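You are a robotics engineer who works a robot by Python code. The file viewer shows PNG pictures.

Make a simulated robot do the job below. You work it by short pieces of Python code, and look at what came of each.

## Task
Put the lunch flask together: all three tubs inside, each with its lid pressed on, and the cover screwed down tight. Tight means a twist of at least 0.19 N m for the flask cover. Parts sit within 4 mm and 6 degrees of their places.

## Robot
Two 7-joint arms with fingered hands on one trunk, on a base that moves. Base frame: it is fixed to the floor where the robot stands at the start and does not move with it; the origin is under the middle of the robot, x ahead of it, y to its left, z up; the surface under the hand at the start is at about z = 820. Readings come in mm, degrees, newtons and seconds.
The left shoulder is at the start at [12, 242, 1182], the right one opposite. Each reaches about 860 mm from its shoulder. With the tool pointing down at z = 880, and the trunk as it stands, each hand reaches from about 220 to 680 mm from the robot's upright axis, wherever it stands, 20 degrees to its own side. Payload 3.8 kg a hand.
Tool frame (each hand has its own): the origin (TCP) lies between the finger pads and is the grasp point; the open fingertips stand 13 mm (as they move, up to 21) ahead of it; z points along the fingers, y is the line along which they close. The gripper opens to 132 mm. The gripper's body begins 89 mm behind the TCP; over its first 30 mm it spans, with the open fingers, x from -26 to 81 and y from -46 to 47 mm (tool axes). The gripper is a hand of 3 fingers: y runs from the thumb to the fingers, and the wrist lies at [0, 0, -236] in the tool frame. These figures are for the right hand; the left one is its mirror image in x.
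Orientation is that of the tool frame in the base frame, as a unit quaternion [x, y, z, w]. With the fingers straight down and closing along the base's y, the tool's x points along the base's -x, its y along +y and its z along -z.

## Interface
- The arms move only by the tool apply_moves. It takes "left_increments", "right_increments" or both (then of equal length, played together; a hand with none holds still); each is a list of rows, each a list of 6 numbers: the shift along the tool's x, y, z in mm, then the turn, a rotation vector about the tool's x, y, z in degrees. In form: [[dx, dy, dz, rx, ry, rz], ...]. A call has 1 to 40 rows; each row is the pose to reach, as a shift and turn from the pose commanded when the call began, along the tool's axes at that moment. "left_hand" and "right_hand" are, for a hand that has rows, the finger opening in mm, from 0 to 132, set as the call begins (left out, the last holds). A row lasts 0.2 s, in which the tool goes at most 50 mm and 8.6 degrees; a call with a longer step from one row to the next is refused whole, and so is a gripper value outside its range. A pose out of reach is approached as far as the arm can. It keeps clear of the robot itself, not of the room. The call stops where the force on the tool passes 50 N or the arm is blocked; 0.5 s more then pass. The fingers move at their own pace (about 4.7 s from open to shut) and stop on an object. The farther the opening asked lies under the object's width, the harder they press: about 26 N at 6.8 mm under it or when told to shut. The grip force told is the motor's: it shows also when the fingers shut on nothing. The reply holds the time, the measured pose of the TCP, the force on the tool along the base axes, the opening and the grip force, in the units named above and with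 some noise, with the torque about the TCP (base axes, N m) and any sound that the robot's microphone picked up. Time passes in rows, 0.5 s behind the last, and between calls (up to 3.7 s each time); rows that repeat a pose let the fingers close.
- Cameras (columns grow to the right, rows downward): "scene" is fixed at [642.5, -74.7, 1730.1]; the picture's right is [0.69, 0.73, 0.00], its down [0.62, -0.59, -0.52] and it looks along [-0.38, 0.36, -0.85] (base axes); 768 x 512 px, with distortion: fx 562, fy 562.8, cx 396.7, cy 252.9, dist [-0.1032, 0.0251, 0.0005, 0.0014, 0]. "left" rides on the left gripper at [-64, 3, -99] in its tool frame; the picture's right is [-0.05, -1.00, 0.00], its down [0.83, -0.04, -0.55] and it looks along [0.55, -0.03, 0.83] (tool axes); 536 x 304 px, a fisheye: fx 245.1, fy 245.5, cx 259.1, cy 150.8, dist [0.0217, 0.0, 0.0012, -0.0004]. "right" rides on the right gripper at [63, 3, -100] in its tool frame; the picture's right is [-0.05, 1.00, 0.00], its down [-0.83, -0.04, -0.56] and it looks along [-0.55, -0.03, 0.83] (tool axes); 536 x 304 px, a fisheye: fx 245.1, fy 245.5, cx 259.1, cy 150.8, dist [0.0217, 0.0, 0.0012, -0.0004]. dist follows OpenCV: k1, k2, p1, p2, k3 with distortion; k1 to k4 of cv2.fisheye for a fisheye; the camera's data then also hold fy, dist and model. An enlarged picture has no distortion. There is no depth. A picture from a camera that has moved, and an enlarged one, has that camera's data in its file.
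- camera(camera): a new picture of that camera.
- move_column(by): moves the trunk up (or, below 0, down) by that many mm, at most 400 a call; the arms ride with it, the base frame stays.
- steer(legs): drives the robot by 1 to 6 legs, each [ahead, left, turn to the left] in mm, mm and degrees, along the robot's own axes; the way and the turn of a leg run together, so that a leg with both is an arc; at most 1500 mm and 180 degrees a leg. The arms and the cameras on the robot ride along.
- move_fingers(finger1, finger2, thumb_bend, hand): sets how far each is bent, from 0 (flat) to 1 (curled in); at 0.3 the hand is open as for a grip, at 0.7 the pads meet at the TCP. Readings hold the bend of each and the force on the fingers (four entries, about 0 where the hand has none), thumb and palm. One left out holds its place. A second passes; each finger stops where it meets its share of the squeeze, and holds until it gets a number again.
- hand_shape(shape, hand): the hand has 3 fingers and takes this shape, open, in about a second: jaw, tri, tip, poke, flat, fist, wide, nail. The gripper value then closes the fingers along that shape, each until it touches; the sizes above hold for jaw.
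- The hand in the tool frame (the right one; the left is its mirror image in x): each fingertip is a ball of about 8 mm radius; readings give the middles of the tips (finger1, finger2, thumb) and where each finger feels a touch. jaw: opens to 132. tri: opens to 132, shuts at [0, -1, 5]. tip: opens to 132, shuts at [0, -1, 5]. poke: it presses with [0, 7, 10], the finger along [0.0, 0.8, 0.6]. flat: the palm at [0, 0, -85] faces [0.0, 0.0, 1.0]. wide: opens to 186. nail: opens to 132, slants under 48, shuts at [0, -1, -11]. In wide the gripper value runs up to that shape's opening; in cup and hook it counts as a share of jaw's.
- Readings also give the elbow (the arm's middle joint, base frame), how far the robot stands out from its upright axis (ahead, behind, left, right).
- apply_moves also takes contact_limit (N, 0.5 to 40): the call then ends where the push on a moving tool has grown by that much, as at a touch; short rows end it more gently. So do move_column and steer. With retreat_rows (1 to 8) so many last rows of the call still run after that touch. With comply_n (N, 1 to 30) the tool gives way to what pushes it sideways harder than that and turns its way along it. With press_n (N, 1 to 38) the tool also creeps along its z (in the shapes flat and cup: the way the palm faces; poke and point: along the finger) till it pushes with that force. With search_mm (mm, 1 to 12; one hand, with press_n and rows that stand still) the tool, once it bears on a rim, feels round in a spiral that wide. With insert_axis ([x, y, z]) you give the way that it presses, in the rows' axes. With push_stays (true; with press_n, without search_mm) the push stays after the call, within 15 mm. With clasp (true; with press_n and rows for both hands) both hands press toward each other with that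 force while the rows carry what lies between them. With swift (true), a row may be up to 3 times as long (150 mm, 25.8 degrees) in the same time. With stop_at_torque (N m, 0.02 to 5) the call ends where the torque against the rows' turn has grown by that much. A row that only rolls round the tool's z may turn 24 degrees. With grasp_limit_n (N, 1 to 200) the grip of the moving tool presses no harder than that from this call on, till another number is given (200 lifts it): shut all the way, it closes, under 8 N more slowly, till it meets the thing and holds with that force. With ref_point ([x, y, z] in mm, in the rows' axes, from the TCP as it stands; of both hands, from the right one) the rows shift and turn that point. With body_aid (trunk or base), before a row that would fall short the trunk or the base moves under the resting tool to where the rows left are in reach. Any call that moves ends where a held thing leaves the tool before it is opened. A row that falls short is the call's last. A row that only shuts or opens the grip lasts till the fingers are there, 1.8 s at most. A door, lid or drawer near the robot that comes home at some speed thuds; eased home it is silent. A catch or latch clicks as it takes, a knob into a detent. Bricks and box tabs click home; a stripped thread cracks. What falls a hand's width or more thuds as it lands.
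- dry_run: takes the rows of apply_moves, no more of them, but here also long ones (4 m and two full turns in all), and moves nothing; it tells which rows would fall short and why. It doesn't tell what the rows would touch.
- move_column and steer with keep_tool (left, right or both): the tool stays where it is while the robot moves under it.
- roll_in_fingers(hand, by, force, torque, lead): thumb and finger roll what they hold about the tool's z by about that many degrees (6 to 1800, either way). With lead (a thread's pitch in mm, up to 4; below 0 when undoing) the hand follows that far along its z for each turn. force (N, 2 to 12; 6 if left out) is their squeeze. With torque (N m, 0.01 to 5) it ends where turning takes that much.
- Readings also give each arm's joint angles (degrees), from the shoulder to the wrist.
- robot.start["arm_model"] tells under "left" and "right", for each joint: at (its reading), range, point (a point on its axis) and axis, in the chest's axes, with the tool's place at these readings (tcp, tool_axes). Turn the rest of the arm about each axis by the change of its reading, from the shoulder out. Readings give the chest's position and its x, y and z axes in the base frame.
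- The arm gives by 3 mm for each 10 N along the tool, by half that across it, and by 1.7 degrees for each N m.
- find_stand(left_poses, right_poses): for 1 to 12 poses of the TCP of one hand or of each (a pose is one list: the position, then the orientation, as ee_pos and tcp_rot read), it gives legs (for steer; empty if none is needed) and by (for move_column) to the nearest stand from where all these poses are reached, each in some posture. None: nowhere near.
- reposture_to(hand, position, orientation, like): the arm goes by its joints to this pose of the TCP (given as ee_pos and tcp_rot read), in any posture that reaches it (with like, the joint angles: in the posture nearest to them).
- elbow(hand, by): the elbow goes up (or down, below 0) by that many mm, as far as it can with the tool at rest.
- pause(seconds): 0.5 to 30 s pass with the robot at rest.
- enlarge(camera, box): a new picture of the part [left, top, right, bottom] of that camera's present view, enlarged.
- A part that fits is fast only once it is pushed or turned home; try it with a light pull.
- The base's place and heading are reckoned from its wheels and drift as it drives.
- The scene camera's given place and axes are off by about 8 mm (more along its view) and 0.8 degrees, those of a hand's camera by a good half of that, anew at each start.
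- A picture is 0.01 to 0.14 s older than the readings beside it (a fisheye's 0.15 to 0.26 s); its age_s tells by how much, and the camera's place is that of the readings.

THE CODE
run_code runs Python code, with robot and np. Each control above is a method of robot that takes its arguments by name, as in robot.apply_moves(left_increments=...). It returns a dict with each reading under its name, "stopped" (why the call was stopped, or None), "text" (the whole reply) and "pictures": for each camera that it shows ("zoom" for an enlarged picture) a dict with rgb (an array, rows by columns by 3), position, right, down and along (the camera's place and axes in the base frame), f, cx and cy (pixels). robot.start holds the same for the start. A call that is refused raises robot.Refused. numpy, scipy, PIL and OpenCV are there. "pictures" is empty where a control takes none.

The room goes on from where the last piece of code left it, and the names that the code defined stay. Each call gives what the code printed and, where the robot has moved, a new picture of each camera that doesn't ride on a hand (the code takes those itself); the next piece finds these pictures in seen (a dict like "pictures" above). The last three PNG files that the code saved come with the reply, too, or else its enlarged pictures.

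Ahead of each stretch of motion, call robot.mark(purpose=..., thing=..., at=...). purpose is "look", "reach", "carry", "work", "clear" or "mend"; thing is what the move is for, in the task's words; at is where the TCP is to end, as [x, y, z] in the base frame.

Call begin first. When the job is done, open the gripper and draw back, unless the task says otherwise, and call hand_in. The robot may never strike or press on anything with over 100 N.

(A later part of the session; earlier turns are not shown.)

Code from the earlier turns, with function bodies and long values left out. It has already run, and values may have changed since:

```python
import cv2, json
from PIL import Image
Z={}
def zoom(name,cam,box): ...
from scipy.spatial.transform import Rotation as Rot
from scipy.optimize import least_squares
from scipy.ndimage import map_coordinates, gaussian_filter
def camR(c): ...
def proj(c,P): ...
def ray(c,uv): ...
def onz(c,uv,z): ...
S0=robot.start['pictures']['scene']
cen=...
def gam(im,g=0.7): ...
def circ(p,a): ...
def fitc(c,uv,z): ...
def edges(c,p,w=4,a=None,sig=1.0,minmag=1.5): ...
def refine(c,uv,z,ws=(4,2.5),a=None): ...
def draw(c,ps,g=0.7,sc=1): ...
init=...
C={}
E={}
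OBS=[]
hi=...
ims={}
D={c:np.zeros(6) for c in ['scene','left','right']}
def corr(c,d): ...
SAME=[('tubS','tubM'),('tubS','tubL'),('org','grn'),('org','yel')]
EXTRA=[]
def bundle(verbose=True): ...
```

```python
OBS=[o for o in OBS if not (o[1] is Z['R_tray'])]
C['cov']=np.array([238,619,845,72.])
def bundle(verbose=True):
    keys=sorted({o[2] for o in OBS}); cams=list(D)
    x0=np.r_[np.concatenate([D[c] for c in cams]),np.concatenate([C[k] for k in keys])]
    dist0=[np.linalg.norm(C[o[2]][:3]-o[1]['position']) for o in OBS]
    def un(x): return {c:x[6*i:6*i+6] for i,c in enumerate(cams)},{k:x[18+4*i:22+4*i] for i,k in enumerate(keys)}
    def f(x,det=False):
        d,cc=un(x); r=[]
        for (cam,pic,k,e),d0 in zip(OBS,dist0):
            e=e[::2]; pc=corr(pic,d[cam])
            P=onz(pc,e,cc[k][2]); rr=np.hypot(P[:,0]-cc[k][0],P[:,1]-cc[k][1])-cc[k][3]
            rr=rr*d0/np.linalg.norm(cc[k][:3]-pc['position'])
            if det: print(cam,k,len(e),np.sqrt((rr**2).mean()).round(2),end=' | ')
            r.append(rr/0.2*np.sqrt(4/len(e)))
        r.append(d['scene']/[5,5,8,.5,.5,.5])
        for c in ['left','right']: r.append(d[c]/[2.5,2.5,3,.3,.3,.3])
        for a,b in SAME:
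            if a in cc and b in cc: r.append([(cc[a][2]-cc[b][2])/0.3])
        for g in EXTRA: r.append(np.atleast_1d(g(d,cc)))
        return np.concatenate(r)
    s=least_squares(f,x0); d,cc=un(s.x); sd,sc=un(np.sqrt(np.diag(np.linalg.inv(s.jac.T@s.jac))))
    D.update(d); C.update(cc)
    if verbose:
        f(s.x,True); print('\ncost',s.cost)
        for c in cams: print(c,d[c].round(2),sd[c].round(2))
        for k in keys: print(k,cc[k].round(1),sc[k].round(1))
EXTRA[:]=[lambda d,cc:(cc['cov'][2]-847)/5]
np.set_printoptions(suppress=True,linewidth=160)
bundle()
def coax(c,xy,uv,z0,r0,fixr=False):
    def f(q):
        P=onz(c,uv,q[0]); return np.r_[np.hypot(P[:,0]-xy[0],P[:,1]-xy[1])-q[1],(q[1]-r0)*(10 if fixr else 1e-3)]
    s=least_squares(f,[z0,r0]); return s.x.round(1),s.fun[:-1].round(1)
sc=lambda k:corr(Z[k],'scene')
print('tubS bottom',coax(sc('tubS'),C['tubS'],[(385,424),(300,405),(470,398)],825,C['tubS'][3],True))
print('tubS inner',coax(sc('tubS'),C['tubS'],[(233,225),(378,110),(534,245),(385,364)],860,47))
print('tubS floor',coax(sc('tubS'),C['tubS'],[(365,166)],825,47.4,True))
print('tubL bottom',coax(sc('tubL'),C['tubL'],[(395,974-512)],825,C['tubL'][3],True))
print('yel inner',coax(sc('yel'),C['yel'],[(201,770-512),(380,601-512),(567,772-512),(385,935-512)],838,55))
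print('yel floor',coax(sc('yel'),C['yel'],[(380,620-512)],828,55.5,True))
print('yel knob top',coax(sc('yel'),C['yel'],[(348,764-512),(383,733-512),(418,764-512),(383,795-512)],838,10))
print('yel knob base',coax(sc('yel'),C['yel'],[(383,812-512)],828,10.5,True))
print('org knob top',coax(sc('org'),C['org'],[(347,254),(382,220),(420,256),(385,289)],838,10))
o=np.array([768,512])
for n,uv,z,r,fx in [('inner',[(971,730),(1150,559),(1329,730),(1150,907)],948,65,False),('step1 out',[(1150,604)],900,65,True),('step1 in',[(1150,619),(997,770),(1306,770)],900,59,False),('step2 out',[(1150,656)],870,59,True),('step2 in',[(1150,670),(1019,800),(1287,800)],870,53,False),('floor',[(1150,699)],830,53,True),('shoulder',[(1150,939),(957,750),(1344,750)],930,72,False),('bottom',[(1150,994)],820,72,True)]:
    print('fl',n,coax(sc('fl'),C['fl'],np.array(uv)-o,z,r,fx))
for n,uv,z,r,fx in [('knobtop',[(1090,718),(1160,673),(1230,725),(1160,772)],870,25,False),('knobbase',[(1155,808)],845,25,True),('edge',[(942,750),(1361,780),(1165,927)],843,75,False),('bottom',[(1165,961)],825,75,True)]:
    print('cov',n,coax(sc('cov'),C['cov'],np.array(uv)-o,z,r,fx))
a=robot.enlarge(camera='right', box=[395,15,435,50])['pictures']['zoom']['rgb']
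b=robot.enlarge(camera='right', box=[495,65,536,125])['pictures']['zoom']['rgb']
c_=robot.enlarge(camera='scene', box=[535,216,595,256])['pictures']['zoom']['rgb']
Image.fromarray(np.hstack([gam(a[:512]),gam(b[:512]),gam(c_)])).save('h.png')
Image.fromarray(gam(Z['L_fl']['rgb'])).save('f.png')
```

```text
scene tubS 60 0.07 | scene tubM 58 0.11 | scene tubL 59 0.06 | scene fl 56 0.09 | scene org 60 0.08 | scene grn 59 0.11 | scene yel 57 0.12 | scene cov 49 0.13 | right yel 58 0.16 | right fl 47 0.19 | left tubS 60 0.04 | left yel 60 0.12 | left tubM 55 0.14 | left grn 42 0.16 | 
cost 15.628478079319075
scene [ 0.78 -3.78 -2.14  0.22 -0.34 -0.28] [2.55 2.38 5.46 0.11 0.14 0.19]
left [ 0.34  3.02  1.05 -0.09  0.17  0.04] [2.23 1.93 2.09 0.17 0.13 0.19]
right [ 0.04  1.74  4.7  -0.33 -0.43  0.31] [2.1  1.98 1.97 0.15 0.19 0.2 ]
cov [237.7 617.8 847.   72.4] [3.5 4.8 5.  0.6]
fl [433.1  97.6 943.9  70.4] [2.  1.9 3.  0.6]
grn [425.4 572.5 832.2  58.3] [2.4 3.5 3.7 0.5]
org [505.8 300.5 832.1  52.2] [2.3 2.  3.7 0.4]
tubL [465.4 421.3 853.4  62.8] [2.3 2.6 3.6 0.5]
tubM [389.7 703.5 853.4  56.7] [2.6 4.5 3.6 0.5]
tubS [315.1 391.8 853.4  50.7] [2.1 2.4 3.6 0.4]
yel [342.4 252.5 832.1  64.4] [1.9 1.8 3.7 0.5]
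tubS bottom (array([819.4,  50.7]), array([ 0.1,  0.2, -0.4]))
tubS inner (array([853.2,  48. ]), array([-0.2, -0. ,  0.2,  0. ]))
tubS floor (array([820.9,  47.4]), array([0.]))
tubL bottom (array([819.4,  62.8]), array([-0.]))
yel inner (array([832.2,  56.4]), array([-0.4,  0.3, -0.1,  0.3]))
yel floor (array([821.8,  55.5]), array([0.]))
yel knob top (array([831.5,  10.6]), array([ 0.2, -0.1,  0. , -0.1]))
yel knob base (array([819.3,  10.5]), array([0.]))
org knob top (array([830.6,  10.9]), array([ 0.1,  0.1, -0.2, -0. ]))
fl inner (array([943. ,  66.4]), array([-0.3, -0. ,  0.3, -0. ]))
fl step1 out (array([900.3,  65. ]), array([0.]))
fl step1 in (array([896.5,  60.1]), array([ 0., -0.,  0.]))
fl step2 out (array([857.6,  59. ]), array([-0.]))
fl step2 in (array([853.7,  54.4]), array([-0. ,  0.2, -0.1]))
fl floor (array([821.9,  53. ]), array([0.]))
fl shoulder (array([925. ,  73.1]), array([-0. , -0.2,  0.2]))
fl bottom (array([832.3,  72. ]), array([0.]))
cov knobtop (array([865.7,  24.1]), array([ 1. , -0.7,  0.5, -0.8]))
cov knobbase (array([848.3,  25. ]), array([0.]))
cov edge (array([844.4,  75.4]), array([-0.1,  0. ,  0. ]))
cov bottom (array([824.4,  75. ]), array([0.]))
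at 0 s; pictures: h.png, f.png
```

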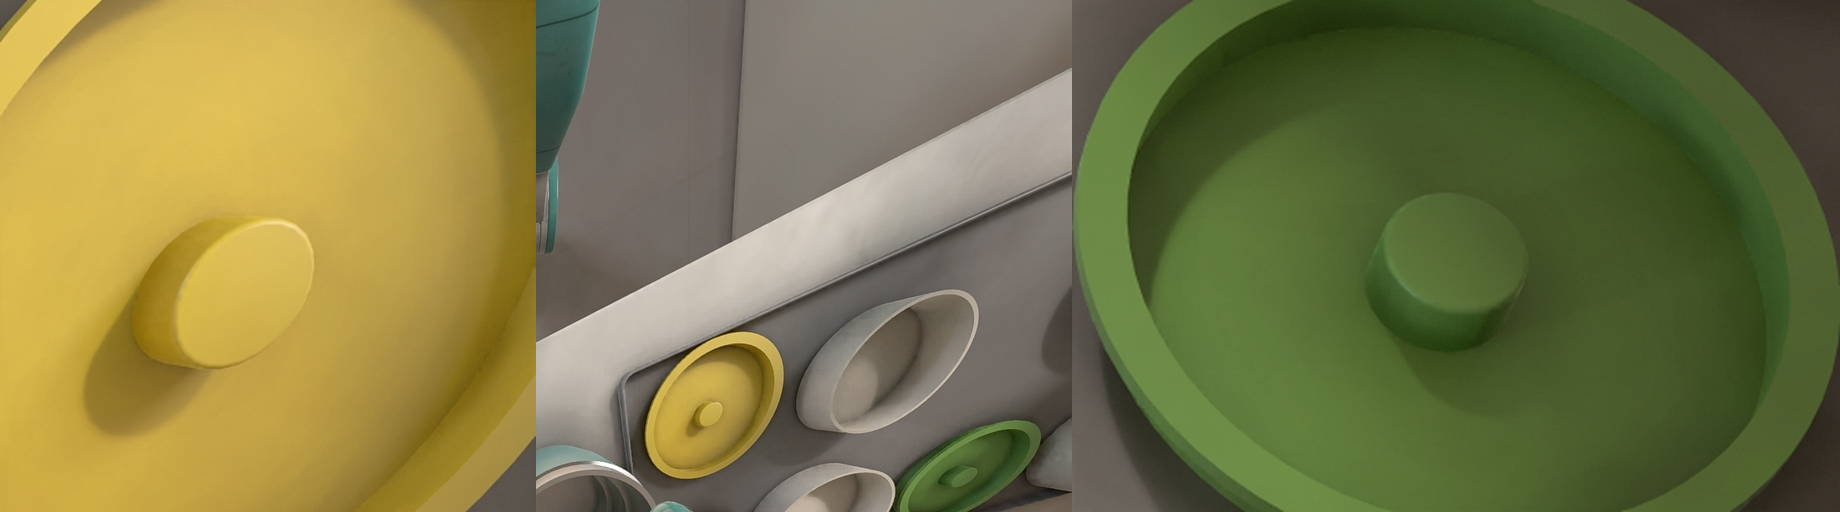

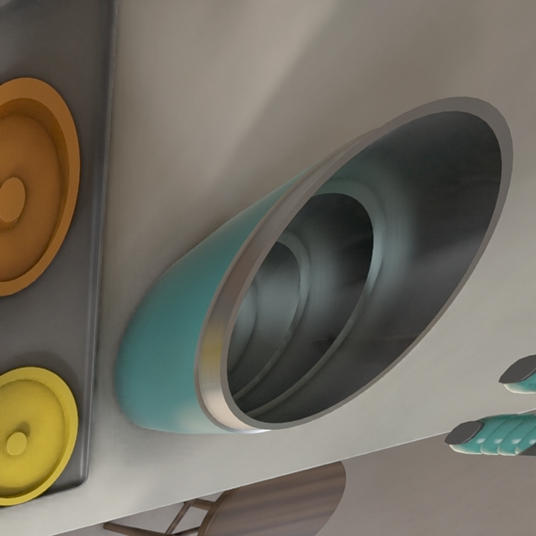

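```python
EXTRA[:]=[lambda d,cc:(cc['cov'][2]-(cc['tubS'][2]-34+22.6))/1, lambda d,cc:(cc['tubS'][2]-857)/4]
bundle(False)
for k in C: print(k,C[k].round(1))
s=corr(S0,'scene')
print('front edge',onz(s,[(212,510),(300,373),(385,243),(468,115)],820).round(0))
print('left wall',onz(s,[(520,120),(703,190)],820).round(0),'back wall',onz(s,[(605,510)],820).round(0))
last=robot.start
def pose(h,r=None):
    r=r or last; return np.array(r[h+'_ee_pos'],float),Rot.from_quat(r[h+'_tcp_rot'])
def rel(p0,R0,p,R): return list(R0.inv().apply(np.array(p)-p0))+list(np.degrees((R0.inv()*R).as_rotvec()))
DOWN=Rot.from_quat([0,1,0,0])
def yaw(a): return Rot.from_euler('z',a,degrees=True)*DOWN
def side(a,t):
    a,t=np.radians([a,t]); z=np.array([np.cos(a)*np.cos(t),np.sin(a)*np.cos(t),-np.sin(t)]); y=np.array([np.sin(a),-np.cos(a),0]); return Rot.from_matrix(np.c_[np.cross(y,z),y,z])
p0,R0=pose('left')
for k,zz in [('org',840),('tubS',860),('fl',865),('fl',1010),('grn',840),('tubM',860),('tubM',930),('yel',840),('tubL',860),('cov',860)]:
    r=robot.dry_run(left_increments=[rel(p0,R0,[*C[k][:2],zz],yaw(0))]); print(k,zz,r['text'])
p0,R0=pose('right')
for a in [45,60,75,90]:
    R=side(a,6); g=np.array([*C['fl'][:2],882]); pre=g-R.apply([0,0,130])
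    r=robot.dry_run(right_increments=[rel(p0,R0,pre,R),rel(p0,R0,g,R)]); print(a,pre.round(0),r['text'])
print(r.keys())
```

```text
tubS [315.3 391.3 855.   50.5]
tubM [389.7 702.  855.   56.5]
tubL [465.1 420.6 855.   62.6]
fl [432.8  97.9 945.1  70.2]
org [505.4 300.2 833.7  52. ]
grn [425.2 571.4 833.8  58.1]
yel [342.4 252.3 833.7  64.3]
cov [235.8 620.5 843.6  72.6]
front edge [[ 370. -209.  820.]
 [ 289.   28.  820.]
 [ 194.  311.  820.]
 [  67.  681.  820.]]
left wall [[158. 757. 820.]
 [554. 892. 820.]] back wall [[780. 229. 820.]]
org 840 every row is in reach
left fingertips at the last pose, as now bent (base frame): [[517.0, 375.0, 836.0], [493.0, 375.0, 836.0], [505.0, 226.0, 837.0]]
tubS 860 every row is in reach
left fingertips at the last pose, as now bent (base frame): [[327.0, 466.0, 856.0], [303.0, 466.0, 856.0], [315.0, 317.0, 857.0]]
fl 865 left hand would fall short: row 1 (row 1: the arm would meet the other arm; short by 43.0 mm and 0.0 degrees; another posture of the arm reaches the last pose; with body_aid the robot looks for a place from which the rows are in reach)
left fingertips at the last pose, as now bent (base frame): [[445.0, 172.0, 861.0], [421.0, 172.0, 861.0], [433.0, 23.0, 862.0]]
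fl 1010 every row is in reach
left fingertips at the last pose, as now bent (base frame): [[445.0, 172.0, 1006.0], [421.0, 172.0, 1006.0], [433.0, 23.0, 1007.0]]
grn 840 every row is in reach
left fingertips at the last pose, as now bent (base frame): [[437.0, 646.0, 836.0], [413.0, 646.0, 836.0], [425.0, 497.0, 837.0]]
tubM 860 every row is in reach
left fingertips at the last pose, as now bent (base frame): [[402.0, 777.0, 856.0], [378.0, 777.0, 856.0], [390.0, 628.0, 857.0]]
tubM 930 every row is in reach
left fingertips at the last pose, as now bent (base frame): [[402.0, 777.0, 926.0], [378.0, 777.0, 926.0], [390.0, 628.0, 927.0]]
yel 840 every row is in reach
left fingertips at the last pose, as now bent (base frame): [[354.0, 327.0, 836.0], [330.0, 327.0, 836.0], [342.0, 178.0, 837.0]]
tubL 860 every row is in reach
left fingertips at the last pose, as now bent (base frame): [[477.0, 495.0, 856.0], [453.0, 495.0, 856.0], [465.0, 346.0, 857.0]]
cov 860 every row is in reach
left fingertips at the last pose, as now bent (base frame): [[248.0, 695.0, 856.0], [224.0, 695.0, 856.0], [236.0, 546.0, 857.0]]
45 [341.   6. 896.] every row is in reach
right fingertips at the last pose, as now bent (base frame): [[490.0, 48.0, 892.0], [488.0, 46.0, 868.0], [383.0, 152.0, 880.0]]
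60 [368. -14. 896.] every row is in reach
right fingertips at the last pose, as now bent (base frame): [[500.0, 64.0, 892.0], [499.0, 62.0, 868.0], [370.0, 137.0, 880.0]]
75 [399. -27. 896.] every row is in reach
right fingertips at the last pose, as now bent (base frame): [[506.0, 83.0, 892.0], [506.0, 80.0, 868.0], [362.0, 119.0, 880.0]]
90 [433. -31. 896.] every row is in reach
right fingertips at the last pose, as now bent (base frame): [[507.0, 102.0, 892.0], [507.0, 99.0, 868.0], [358.0, 100.0, 880.0]]
dict_keys(['stopped', 'text', 'every row is in reach', 'right fingertips at the last pose, as now bent (base frame)', 'pictures'])
at 0 s; pictures: scene
```

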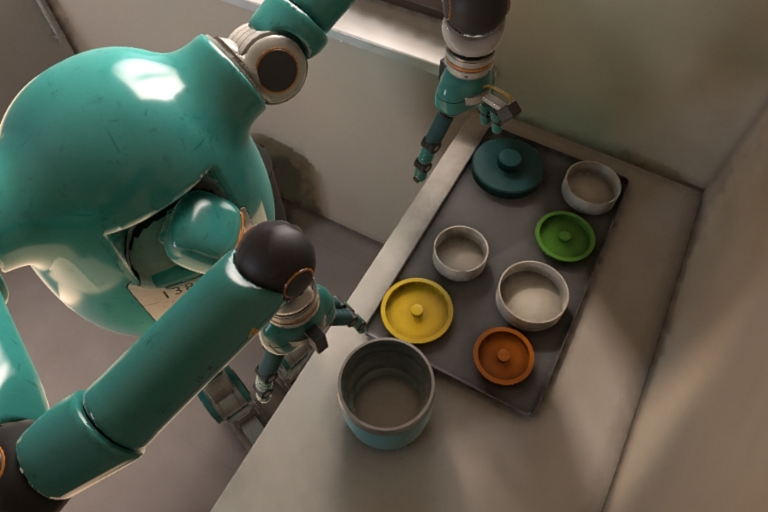

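```python
from scipy.spatial.transform import Slerp
def path(p0,pts,rad=40):
    P=[np.array(p0,float)]+[np.array(p,float) for p in pts]; out=[P[0]]
    rads=rad if hasattr(rad,'__len__') else [rad]*len(P)
    for i in range(1,len(P)-1):
        a,b,c=P[i-1],P[i],P[i+1]; la,lc=np.linalg.norm(b-a),np.linalg.norm(c-b)
        ra=min(rads[i-1],la*(0.9 if i==1 else .5)); rc=min(rads[i-1],lc*(0.9 if i==len(P)-2 else .5))
        s,e=b+(a-b)/la*ra,b+(c-b)/lc*rc
        for t in np.linspace(0,1,15): out.append((1-t)**2*s+2*t*(1-t)*b+t*t*e)
    out.append(P[-1]); return np.array(out)
def plan(p0,R0,pts,R1=None,step=36,rstep=7.5,rad=40,nmin=2):
    R1=R1 if R1 is not None else R0
    Q=path(p0,pts,rad); L=np.r_[0,np.cumsum(np.linalg.norm(np.diff(Q,axis=0),axis=1))]
    ang=np.degrees((R0.inv()*R1).magnitude())
    need=max(L[-1]/step,ang/rstep)
    n=nmin
    while True:
        i=np.arange(n); w=np.minimum(1,np.minimum(i+1,n-i)/3.)
        if w.sum()>=need: break
        n+=1
    s=np.cumsum(w)/w.sum(); s[-1]=1
    sl=Slerp([0,1],Rot.concatenate([R0,R1]))
    return [(np.array([np.interp(si*L[-1],L,Q[:,k]) for k in range(3)]),sl(si)) for si in s]
CMD={h:pose(h) for h in ['left','right']}
def show(r,h):
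    print('t',r['time'],'stopped',r['stopped'])
    for k in ['ee_pos','tcp_rot','force','ft_torque','gripper_width','gripper_force','finger forces','fingertips','joint angles','elbow']: print('  ',k,np.array(r[h+'_'+k]).tolist())
    std=('left_','right_','time','trunk','robot x','stands','chest')
    for l in r['text'].split('\n'):
        if not l.startswith(std) or 'touch' in l or 'mean' in l: print('  >',l)
def run(h,traj,hand=None,hold=0,dry=False,quiet=False,**kw):
    global last
    p0,R0=CMD[h]; rows=[rel(p0,R0,p,R) for p,R in traj]; rows+=[rows[-1]]*hold
    a={h+'_increments':rows}
    if dry: print(len(rows),robot.dry_run(**a)['text']); return
    if hand is not None: a[h+'_hand']=hand
    last=robot.apply_moves(**a,**kw)
    if last['stopped'] or 'press_n' in kw or 'comply_n' in kw: CMD[h]=pose(h)
    else: CMD[h]=traj[-1]
    if not quiet: show(last,h)
    return last
def go(h,pts,R=None,step=36,rad=40,nmin=2,**kw):
    return run(h,plan(*CMD[h],pts,R,step=step,rad=rad,nmin=nmin),**kw)
RS=side(55,6); gR=np.array([*C['fl'][:2],882]); preR=gR-RS.apply([0,0,140])
tr=plan(*CMD['right'],[[345,-35,1000],preR],RS,rad=80)
box=np.array([[x,y,z] for x in(-28,28) for y in np.linspace(-84,84,7) for z in (-138,-60,13)])
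for p,R in tr:
    W=p+R.apply(box); dr=np.hypot(W[:,0]-433,W[:,1]-98)-73; dz=W[:,2]-946
    print(p.round(0),np.hypot(np.maximum(dr,0),np.maximum(dz,0)).min().round(0),W[:,2].min().round(0))
run('right',tr,dry=True)
```

```text
[ 370.   28. 1060.] 101.0 1044.0
[ 368.   24. 1056.] 96.0 1035.0
[ 365.   17. 1049.] 90.0 1021.0
[ 363.   10. 1042.] 84.0 1007.0
[ 360.    4. 1035.] 79.0 993.0
[ 358.   -1. 1027.] 73.0 980.0
[ 356.   -6. 1019.] 67.0 967.0
[ 355.  -11. 1011.] 62.0 954.0
[ 353.  -15. 1002.] 58.0 942.0
[352. -18. 993.] 52.0 931.0
[351. -20. 983.] 48.0 920.0
[350. -22. 974.] 46.0 911.0
[350. -23. 964.] 47.0 902.0
[350. -24. 954.] 50.0 894.0
[350. -23. 945.] 51.0 888.0
[350. -23. 935.] 49.0 882.0
[351. -21. 925.] 48.0 877.0
[352. -20. 916.] 49.0 873.0
[352. -18. 906.] 51.0 870.0
[353. -17. 900.] 51.0 868.0
[353. -16. 897.] 51.0 867.0
21 every row is in reach
right fingertips at the last pose, as now bent (base frame): [[417.0, -55.0, 907.0], [416.0, -58.0, 883.0], [294.0, 28.0, 895.0]]
at 0 s; pictures: scene
```

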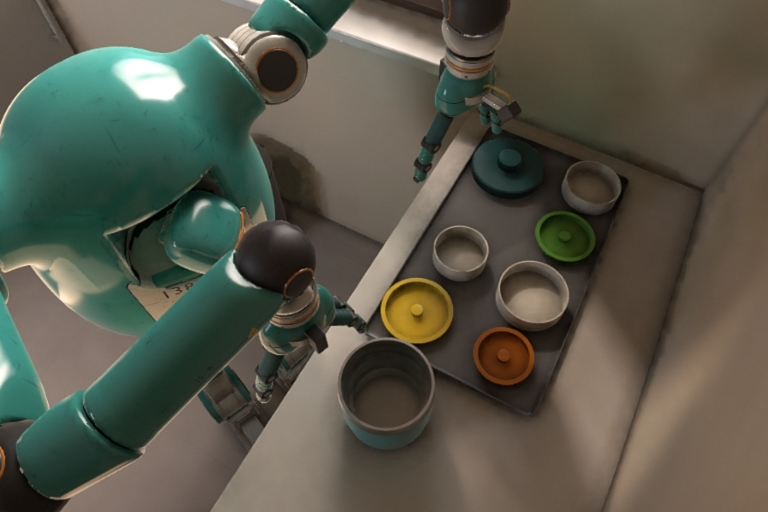

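```python
robot.mark(purpose='reach',thing='lunch flask',at=preR.round(0).tolist())
run('right',tr)
print(last['chest position'],last['chest axes'],last['robot x, y, heading'],last['left_ee_pos'])
def cam(c,save=True):
    p=robot.camera(camera=c)['pictures'][c]
    if save: Image.fromarray(gam(p['rgb'],0.8)).resize((1072,608),Image.LANCZOS).save(c+'.png')
    return p
p1_right=cam('right')
```

```text
t 4.7 stopped None
   ee_pos [353.2, -18.7, 895.9]
   tcp_rot [0.66, 0.341, 0.595, -0.307]
   force [-0.9, 0.1, 0.2]
   ft_torque [0.0, 0.0, -0.01]
   gripper_width 132.0
   gripper_force 0.0
   finger forces [0.0, 0.1, 0.0, 0.1, 0.0, 0.0]
   fingertips [[12.6, 74.2, 4.8], [-11.6, 74.1, 4.8], [0.0, -74.6, 4.0]]
   joint angles [0.7, 34.6, -33.2, 125.2, 59.3, -17.3, 55.5]
   elbow [-2.6, -413.3, 903.8]
  > right joints allow a turn about the tool's z of: [140.0, -360.0]
[-16.9, 0.6, 1183.0] [[0.9926, 0.0, -0.1212], [0.0, 1.0, 0.0], [0.1212, 0.0, 0.9926]] [-2.1, 0.7, -0.0] [285.9, 375.0, 1119.2]
at 5 s; pictures: scene, right.png
```

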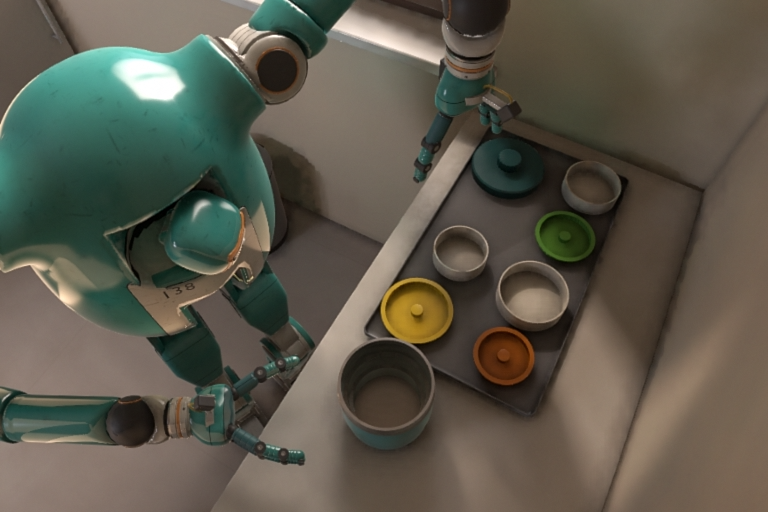

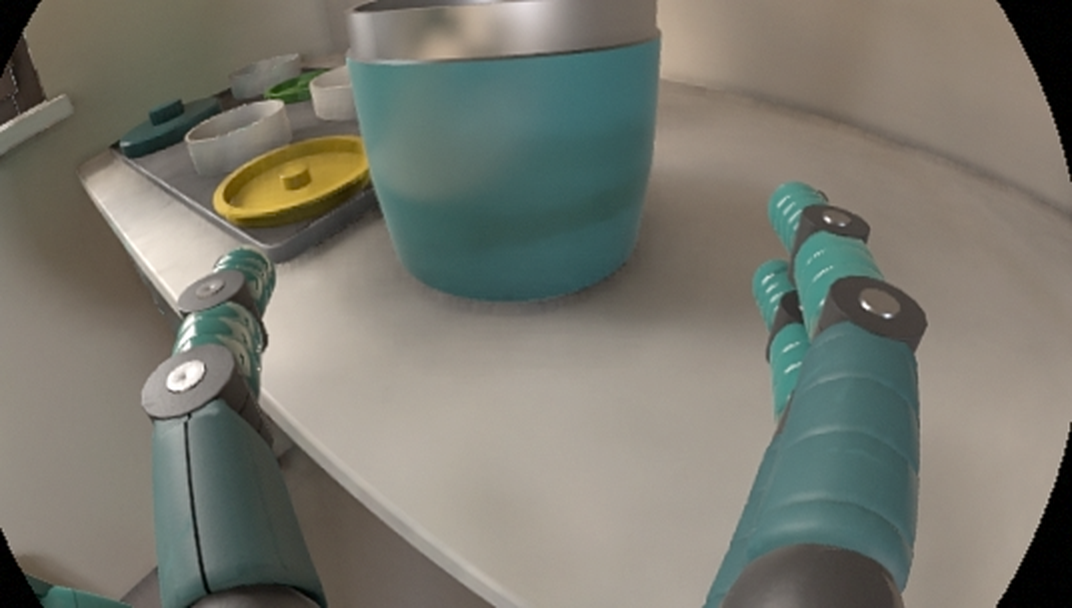

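```python
robot.mark(purpose='reach',thing='orange lid (small tub)',at=[505,300,836])
CMD['left']=(CMD['left'][0],DOWN)
go('left',[[495,303,990],[505.4,300.2,900]],DOWN,hand=40,rad=100,step=28)
p1=cam('left')
def zoomon(c,P,r,base=None):
    base=base or robot.camera(camera=c)['pictures'][c]
    b=corr(base,c); u=proj(b,circ([*P[:3],r],np.linspace(0,6.28,24))); H,W=base['rgb'].shape[:2]
    box=[max(0,int(u[:,0].min())),max(0,int(u[:,1].min())),min(W,int(u[:,0].max())+1),min(H,int(u[:,1].max())+1)]
    return robot.enlarge(camera=c,box=box)['pictures']['zoom']
z1=zoomon('left',C['org'],56,p1)
Image.fromarray(draw(corr(z1,'left'),[C['org'],[*C['org'][:3],10.7]],sc=2)).save('z.png')
```

```text
t 9.3 stopped None
   ee_pos [506.4, 300.0, 900.6]
   tcp_rot [0.0, 1.0, 0.0, 0.0]
   force [-0.2, -0.5, 0.3]
   ft_torque [0.01, 0.0, -0.02]
   gripper_width 40.6
   gripper_force 0.0
   finger forces [0.1, 0.0, 0.0, 0.1, 0.0, 0.1]
   fingertips [[-11.6, 28.3, 4.8], [12.2, 28.0, 5.3], [-0.4, -29.2, 4.5]]
   joint angles [70.7, 63.0, -62.6, 87.4, -95.1, 86.2, -51.4]
   elbow [254.3, 464.0, 1160.5]
  > left joints allow a turn about the tool's z of: [120.0, -220.0]
at 9 s; pictures: scene, left.png, z.png
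```

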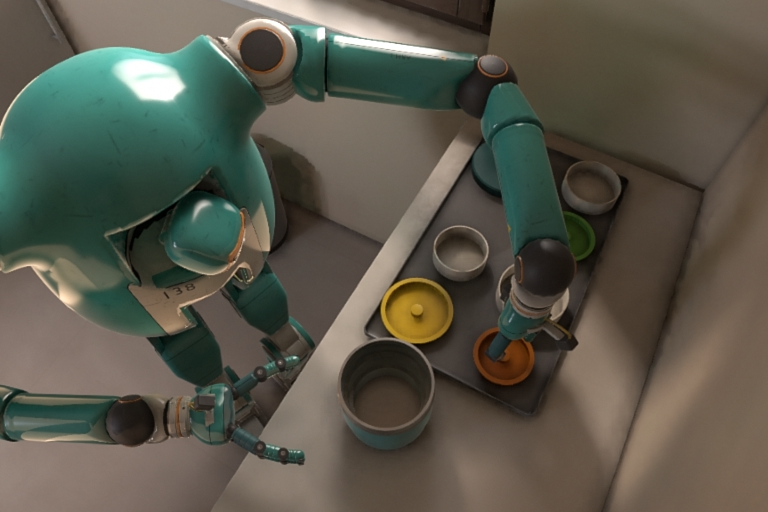

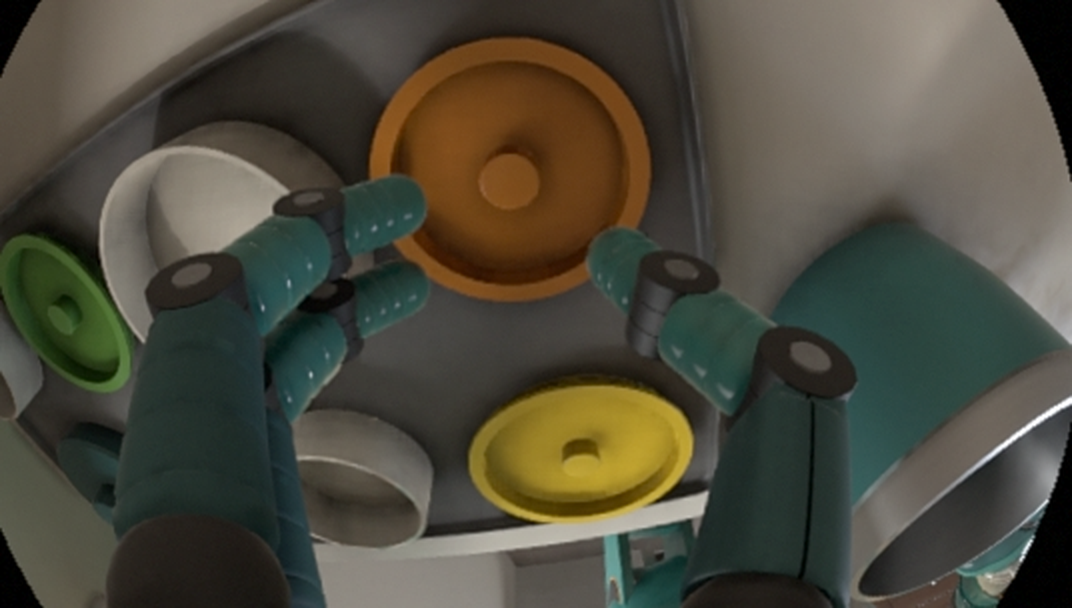

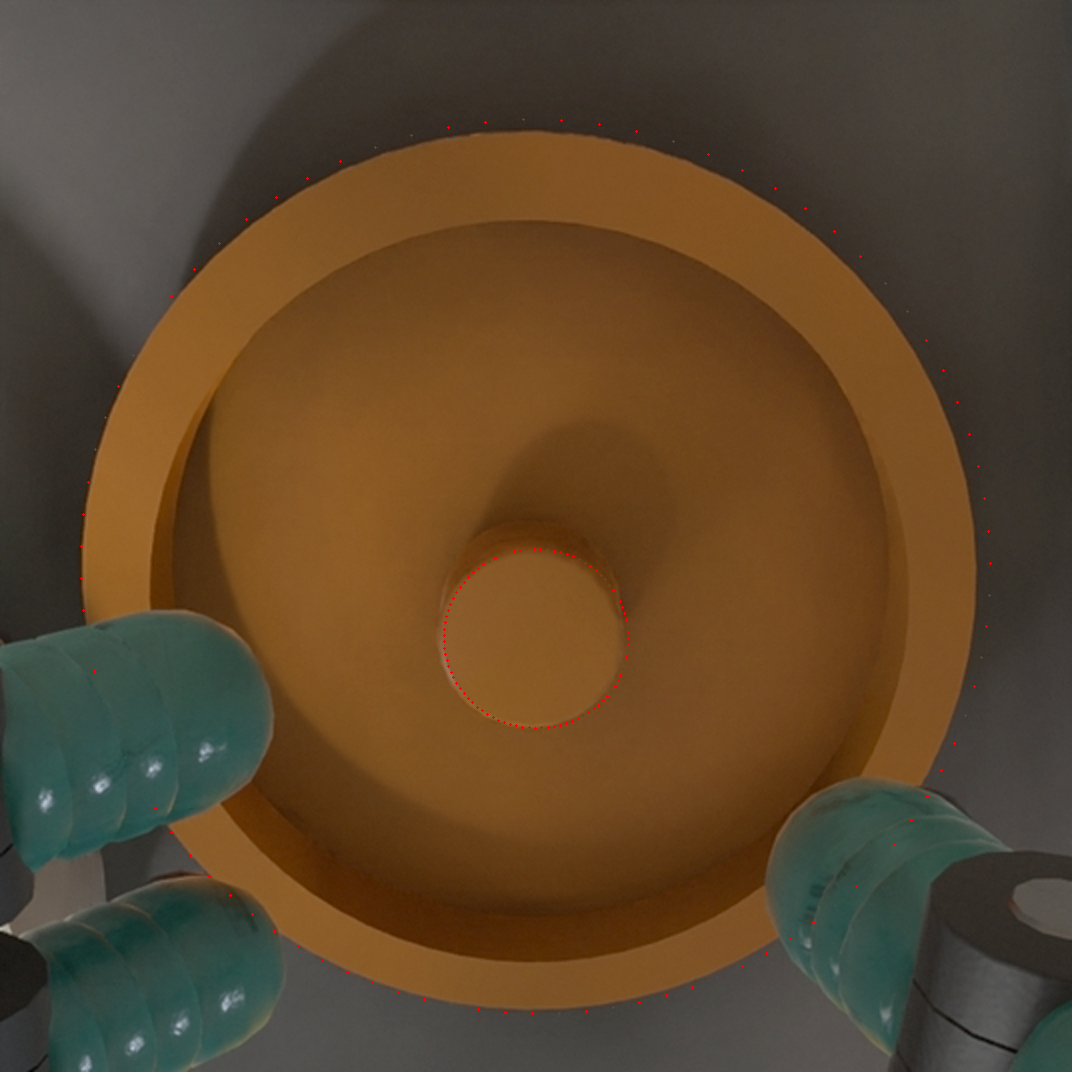

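```python
def addobs(c,z,k,ws=(7,3,2),a=None,add=True,p=None):
    zc=corr(z,c); p=np.array(C[k] if p is None else p)
    for w in ws:
        e=edges(zc,p,w,a); p,res=fitc(zc,e,p[2])
    e=e[np.abs(res)<0.4]; print(c,k,p.round(1),len(e),np.median(np.abs(res)).round(2))
    if add: OBS.append((c,z,k,e))
    return p
def sheet(ims,name='z.png',n=2):
    h=max(i.shape[0] for i in ims); w=max(i.shape[1] for i in ims)
    ims=[np.pad(i,((0,h-i.shape[0]),(0,w-i.shape[1]),(0,0))) for i in ims]
    while len(ims)%n: ims.append(np.zeros_like(ims[0]))
    Image.fromarray(np.vstack([np.hstack(ims[i:i+n]) for i in range(0,len(ims),n)])).save(name)
ims=[]
for k in ['org','yel','tubS','grn','tubL']:
    z=zoomon('left',C[k],C[k][3]+6,p1); p=addobs('left',z,k,ws=(7,3,2) if k in('org','yel') else (3,2,1.5),add=k in ('org','yel')); ims.append(draw(corr(z,'left'),[p])); Z['L1'+k]=z
sheet(ims,n=3)
bundle()
def intool(c,h,r=None):
    p,R=pose(h,r); o=dict(c); o['position']=R.inv().apply(c['position']-p)
    for k in ['right','down','along']: o[k]=R.inv().apply(c[k])
    return o
ct=intool(corr(p1,'left'),'left')
def onx(c,uv,x):
    d=ray(c,uv); o=c['position']; return o+d*((x-o[0])/d[:,0])[:,None]
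print('finger',onx(ct,np.array([(310,203),(273,205),(345,203),(192,275),(147,290),(243,270),(120,520),(270,520)])/2,-21).round(0))
print('thumb',onx(ct,np.array([(680,270),(718,280),(810,355),(856,370),(850,580),(690,580)])/2,-10).round(0))
zt=intool(corr(z1,'left'),'left')
print(proj(zt,np.array(last['left_fingertips']))*2, 2*8*z1['f']/np.linalg.norm(np.array(last['left_fingertips'])-zt['position'],axis=1))
```

```text
left org [505.2 300.9 833.7  51.2] 100 0.03
left yel [345.4 253.4 833.7  62.9] 116 0.07
left tubS [316.  391.  855.   50.1] 33 0.13
left grn [425.4 571.9 833.8  58.4] 15 0.18
left tubL [465.5 420.4 855.   62.3] 33 0.16
scene tubS 60 0.09 | scene tubM 58 0.12 | scene tubL 59 0.05 | scene fl 56 0.09 | scene org 60 0.17 | scene grn 59 0.13 | scene yel 57 0.15 | scene cov 49 0.15 | right yel 58 0.15 | right fl 47 0.19 | left tubS 60 0.07 | left yel 60 0.14 | left tubM 55 0.23 | left grn 42 0.19 | left org 50 0.16 | left yel 58 0.16 | 
cost 24.153533315675503
scene [-0.11 -4.5  -1.87  0.25 -0.34 -0.4 ] [2.33 2.19 2.02 0.09 0.11 0.07]
left [ 0.45  2.59 -0.53 -0.5   0.19 -0.11] [1.72 1.78 1.86 0.05 0.1  0.04]
right [ 0.1   1.36  3.74 -0.31 -0.38  0.23] [1.74 1.87 1.8  0.14 0.18 0.18]
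cov [233.4 621.7 842.8  72.9] [2.  2.1 2.1 0.2]
fl [432.   97.9 944.5  70.4] [1.8 1.7 1.9 0.2]
grn [423.3 573.1 832.6  58.3] [1.9 1.8 1.8 0.1]
org [504.2 301.3 832.4  52.1] [1.9 1.7 1.8 0.1]
tubL [463.8 421.7 854.2  62.8] [1.9 1.8 1.8 0.1]
tubM [387.5 704.  854.2  56.7] [2.  1.9 1.8 0.1]
tubS [313.6 392.  854.2  50.7] [1.9 1.8 1.8 0.1]
yel [341.1 252.6 832.6  64.5] [1.9 1.8 1.8 0.1]
finger [[-21.  44.  -9.]
 [-21.  52. -10.]
 [-21.  36.  -9.]
 [-21.  55. -39.]
 [-21.  62. -44.]
 [-21.  46. -37.]
 [-21.  39. -84.]
 [-21.  23. -80.]]
thumb [[-10. -37. -11.]
 [-10. -45. -14.]
 [-10. -56. -40.]
 [-10. -65. -44.]
 [-10. -41. -83.]
 [-10. -20. -80.]]
[[ 174.39162483  746.59576816]
 [ 203.34151103 1000.43030551]
 [ 891.27843366  910.8635232 ]] [99.56472734 90.53542088 94.94002838]
at 9 s; pictures: z.png
```

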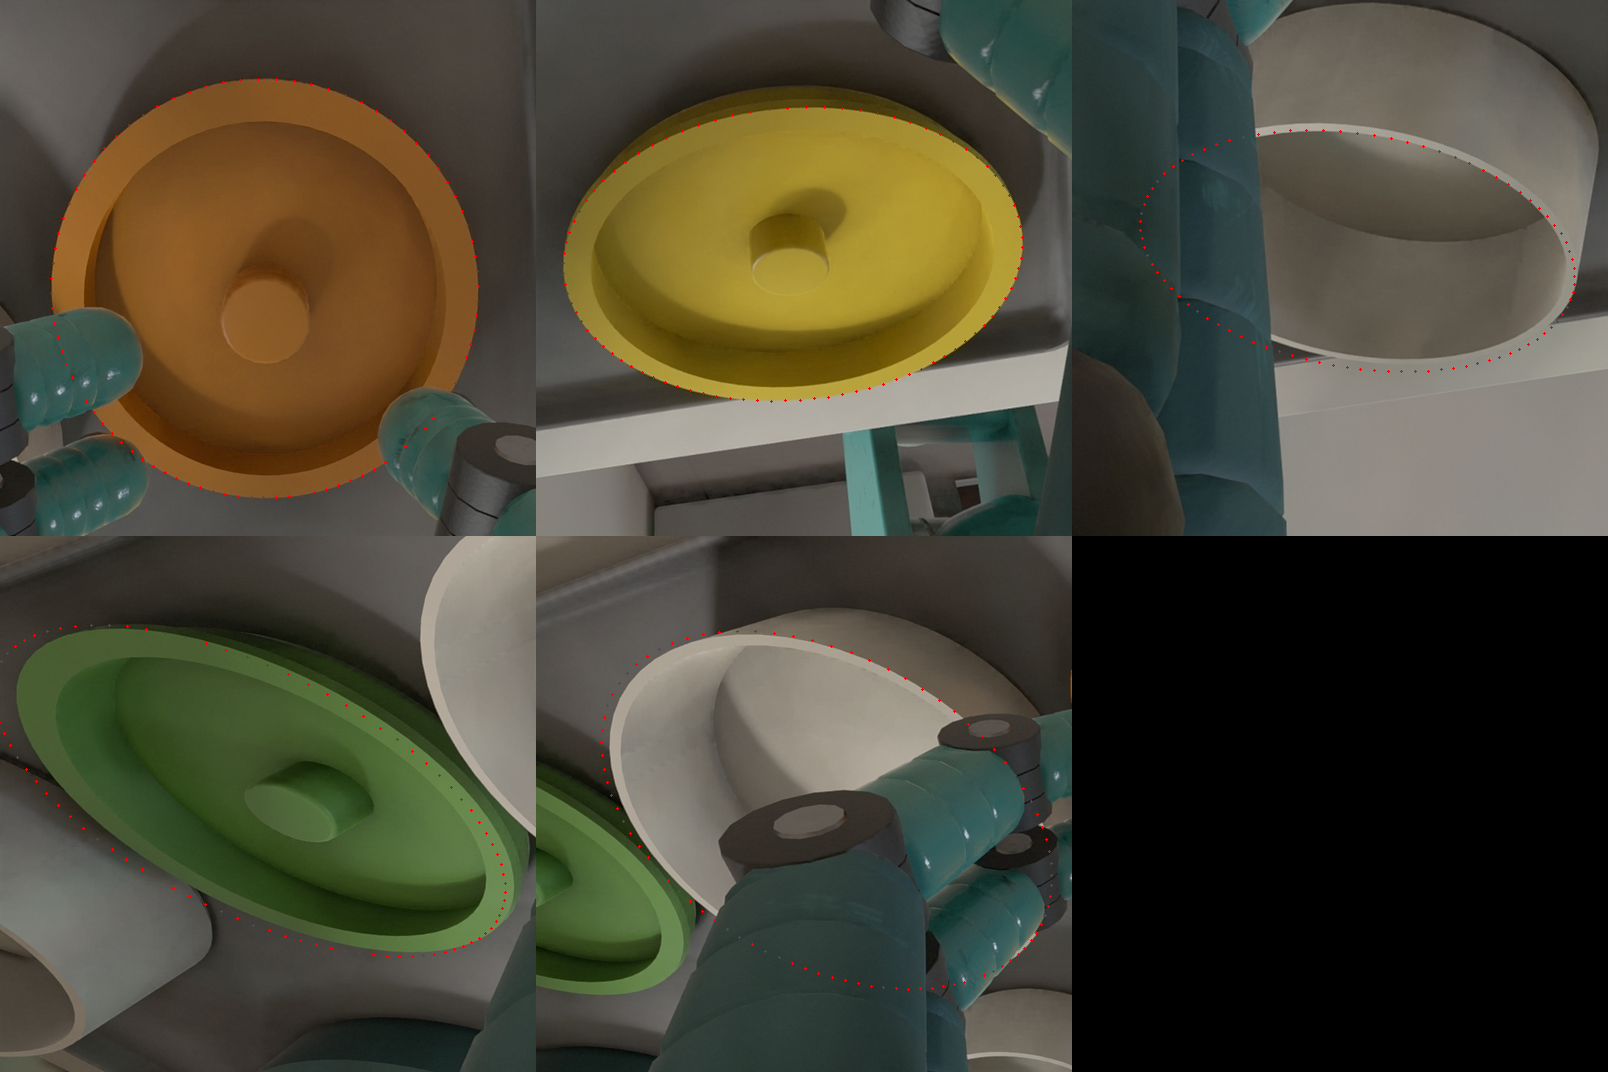

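```python
zt0=robot.enlarge(camera='left',box=[165,70,335,190])['pictures']['zoom']
def tipedges(z,cen,rad,a0,a1,w=6):
    im=gaussian_filter(z['rgb'].astype(float),(1,1,0)); g=im[...,1]-im[...,0]; out=[]
    for a in np.radians(np.linspace(a0,a1,25)):
        s=np.arange(rad-w,rad+w,0.25); pts=np.array(cen)+s[:,None]*[np.cos(a),np.sin(a)]
        v=np.stack([map_coordinates(im[...,k],[pts[:,1],pts[:,0]],order=1) for k in range(3)],1)
        gg=np.linalg.norm(v[4:]-v[:-4],axis=1); out.append(pts[2:-2][gg.argmax()])
    return np.array(out)
TIP=[]
im=cv2.resize(gam(z1['rgb']),None,fx=2,fy=2,interpolation=cv2.INTER_CUBIC)
for i,(c_,r_,a0,a1) in enumerate([((86,356),51,-95,60),((96,483),47,-80,55),((432,438),48,140,300)]):
    e=tipedges(z1,c_,r_,a0,a1,4); TIP.append(('left',intool(z1,'left'),np.array(last['left_fingertips'][i]),e))
    for u in e: cv2.circle(im,(int(u[0]*2+1),int(u[1]*2+1)),2,(255,0,0),-1)
Image.fromarray(im).save('z.png')
def tipres(d,cc,det=False):
    out=[]
    for h,pic,P,e in TIP:
        c=corr(pic,d[h]); dd=ray(c,e); v=P-c['position']; r=np.linalg.norm(np.cross(dd,v),axis=1); out.append(r)
        if det: print(r.round(1))
    r=np.concatenate(out); m=r.mean()
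    return np.r_[(r-m)/0.3*np.sqrt(3/25),(m-8)/0.4]
tipres(D,C,True)
EXTRA.append(tipres)
for k,uv in [('tubS',[(1320-1072,123),(1583-1072,275),(1410-1072,364),(1480-1072,158)]),('grn',[(16,695-536),(110,628-536),(517,835-536),(400,951-536)]),('tubL',[(610-536,745-536),(745-536,632-536),(900-536,672-536),(690-536,900-536)])]:
    z=Z['L1'+k]; p,_=fitc(corr(z,'left'),uv,C[k][2]); addobs('left',z,k,ws=(3,2,1.5),p=p)
bundle(); _=tipres(D,C,True)
```

```text
[10.2 10.2 10.3 10.2 10.1 10.1 10.   9.8  9.7  9.3  9.1  8.8  8.6  8.3  8.1  7.9  7.6  7.3  7.   6.6  6.4  6.2  5.8  5.5  5.3]
[10.9 10.5 10.2 10.1 10.1 10.   9.8  9.5  9.2  9.   8.8  8.9  7.9  7.5  7.3  7.   6.6  6.3  6.1  5.9  5.8  5.6  5.3  5.   4.9]
[ 8.9  9.3  9.6  9.9 10.2 10.4 10.7 10.8 11.  11.2 11.4 11.4 11.6 11.6 11.6 11.6 11.5 11.6 11.4 11.4 10.9 10.8 10.4 10.2 10.1]
left tubS [313.6 391.9 854.2  51. ] 81 0.08
left grn [423.7 569.9 832.6  60.1] 39 0.17
left tubL [462.  419.3 854.2  64.8] 37 0.13
scene tubS 60 0.2 | scene tubM 58 0.26 | scene tubL 59 0.63 | scene fl 56 0.1 | scene org 60 0.46 | scene grn 59 0.88 | scene yel 57 0.2 | scene cov 49 0.18 | right yel 58 0.16 | right fl 47 0.18 | left tubS 60 0.16 | left yel 60 0.43 | left tubM 55 0.3 | left grn 42 0.64 | left org 50 0.48 | left yel 58 0.46 | left tubS 41 0.38 | left grn 20 1.41 | left tubL 19 0.86 | 
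cost 313.2514632928316
scene [-1.65 -2.74 -4.72  0.42 -0.4  -0.1 ] [1.57 1.52 1.27 0.08 0.09 0.05]
left [ 1.98  5.56 -2.35 -0.48  0.22  0.09] [0.2  0.25 1.03 0.03 0.06 0.03]
right [-2.88  1.71  0.47 -0.24 -0.38  0.33] [0.75 1.32 0.94 0.14 0.18 0.17]
cov [233.1 619.8 845.8  72.9] [0.7 0.9 1.4 0.1]
fl [430.2  95.1 947.3  70.4] [0.6 0.3 1.3 0.2]
grn [422.9 570.6 833.9  59.1] [0.5 0.3 1.  0.1]
org [502.5 298.8 834.2  52.3] [0.5 0.2 1.  0.1]
tubL [462.9 417.1 858.4  63.1] [0.5 0.3 1.  0.1]
tubM [387.4 701.3 856.7  56.7] [0.6 0.4 1.  0.1]
tubS [312.5 389.8 857.2  50.7] [0.5 0.3 1.  0.1]
yel [339.3 250.4 835.3  64.6] [0.5 0.3 1.  0.1]
[8.  8.1 8.3 8.4 8.5 8.6 8.7 8.8 8.8 8.7 8.6 8.6 8.7 8.7 8.7 8.7 8.8 8.7 8.6 8.4 8.5 8.5 8.3 8.2 8. ]
[8.5 8.1 8.  8.1 8.2 8.3 8.3 8.3 8.2 8.2 8.2 8.7 7.9 7.8 7.8 7.8 7.8 7.7 7.8 7.9 8.1 8.1 8.  7.9 7.9]
[8.6 8.6 8.6 8.5 8.4 8.4 8.4 8.3 8.3 8.2 8.3 8.2 8.3 8.2 8.2 8.3 8.1 8.3 8.2 8.3 8.  8.  7.8 8.  8.2]
at 9 s; pictures: z.png
```

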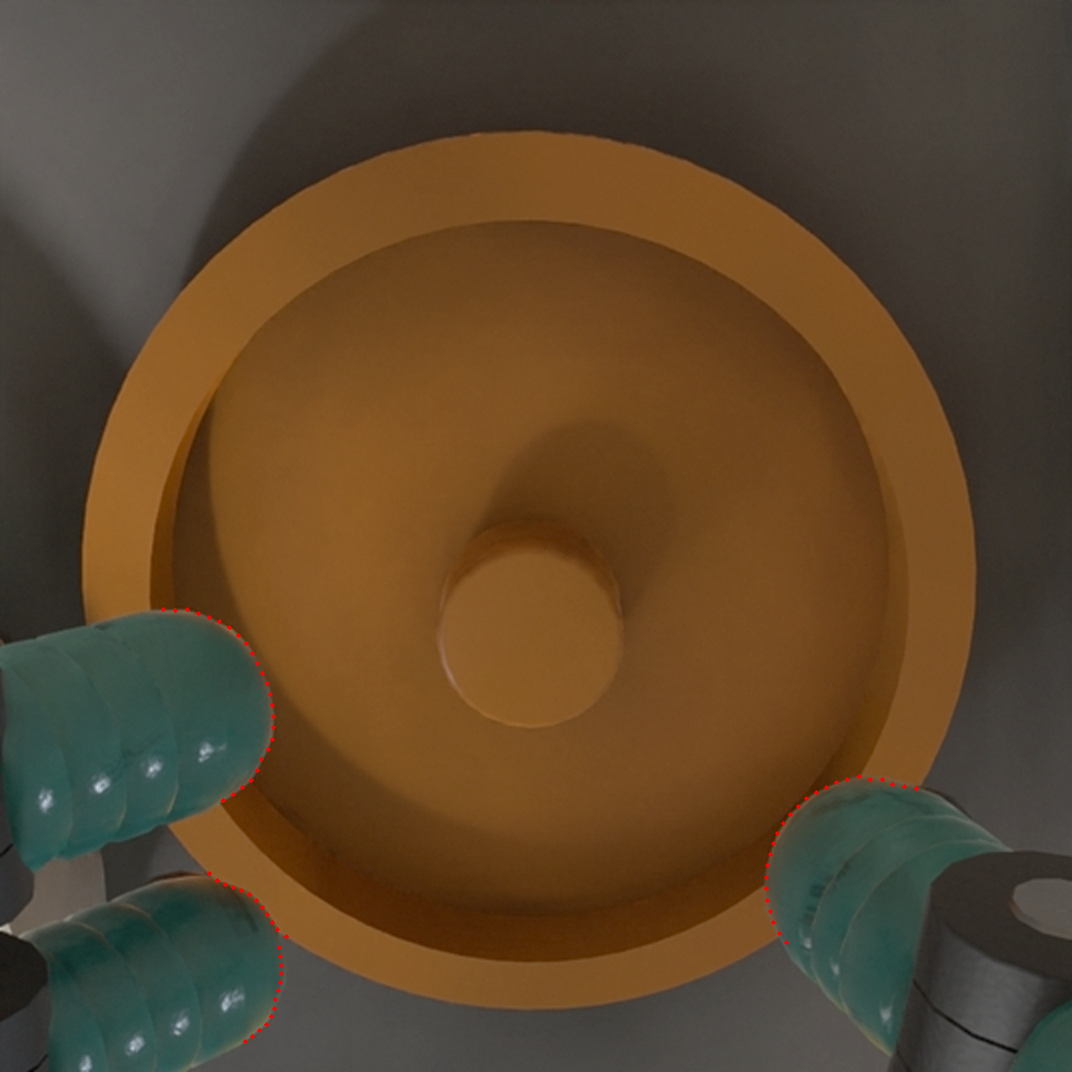

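```python
OBS=[o for o in OBS if not (o[1] is Z['L1grn'] or o[1] is Z['L1tubL'])]
bundle()
off=pose('left')[0]-CMD['left'][0]; print('off',off)
g=np.array([C['org'][0],C['org'][1]-1.6,0])-off*[1,1,0]
go('left',[g+[0,0,850]],hand=30,step=25,quiet=True)
print(last['left_ee_pos'],last['left_force'])
go('left',[g+[0,0,830]],step=2.5,contact_limit=3)
p2=cam('left')
```

```text
scene tubS 60 0.15 | scene tubM 58 0.12 | scene tubL 59 0.05 | scene fl 56 0.09 | scene org 60 0.18 | scene grn 59 0.12 | scene yel 57 0.15 | scene cov 49 0.15 | right yel 58 0.15 | right fl 47 0.18 | left tubS 60 0.08 | left yel 60 0.18 | left tubM 55 0.23 | left grn 42 0.18 | left org 50 0.17 | left yel 58 0.14 | left tubS 41 0.19 | 
cost 33.072774813882624
scene [-2.04 -5.71 -4.24  0.24 -0.36 -0.42] [1.74 1.62 1.33 0.09 0.1  0.06]
left [ 1.97  5.5  -2.2  -0.47  0.25 -0.1 ] [0.24 0.26 1.03 0.04 0.09 0.03]
right [-1.75  2.02  0.92 -0.31 -0.37  0.23] [0.76 1.34 0.97 0.14 0.18 0.17]
cov [232.1 619.6 845.7  72.8] [0.8 1.  1.4 0.2]
fl [430.8  96.1 947.3  70.4] [0.6 0.3 1.3 0.2]
grn [422.  571.1 835.5  58.3] [0.6 0.4 1.  0.1]
org [503.  299.4 835.4  52.1] [0.5 0.2 1.  0.1]
tubL [462.5 419.8 857.1  62.7] [0.5 0.3 1.  0.1]
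tubM [386.1 701.9 857.1  56.7] [0.7 0.6 1.  0.1]
tubS [312.4 390.  857.1  50.8] [0.5 0.3 1.  0.1]
yel [339.9 250.7 835.6  64.4] [0.5 0.3 1.  0.1]
off [ 1.  -0.2  0.6]
[502.0, 298.3, 850.8] [-1.1, -0.9, -0.4]
t 12.6 stopped stopped in row 7 (left hand): the force on the tool changed by as much as was asked; the commanded pose now lies on the row's line, as far along as the tool got
   ee_pos [502.2, 298.4, 840.8]
   tcp_rot [0.0, 1.0, 0.001, 0.0]
   force [-0.6, -0.5, 1.2]
   ft_torque [0.01, 0.04, -0.01]
   gripper_width 30.0
   gripper_force 0.0
   finger forces [0.1, 0.5, 0.0, 0.0, 0.0, 0.1]
   fingertips [[-12.4, 22.8, 5.1], [12.2, 22.5, 4.8], [0.0, -24.9, 4.3]]
   joint angles [66.1, 60.1, -64.7, 85.3, -99.0, 80.5, -51.6]
   elbow [256.9, 456.6, 1131.8]
  > left_touch: [-, [11.3, 22.9, 15.0], -]
  > left joints allow a turn about the tool's z of: [120.0, -240.0]
  > stopped in row 7 (left hand): the force on the tool changed by as much as was asked; the commanded pose now lies on the row's line, as far along as the tool got
at 13 s; pictures: scene, left.png
```

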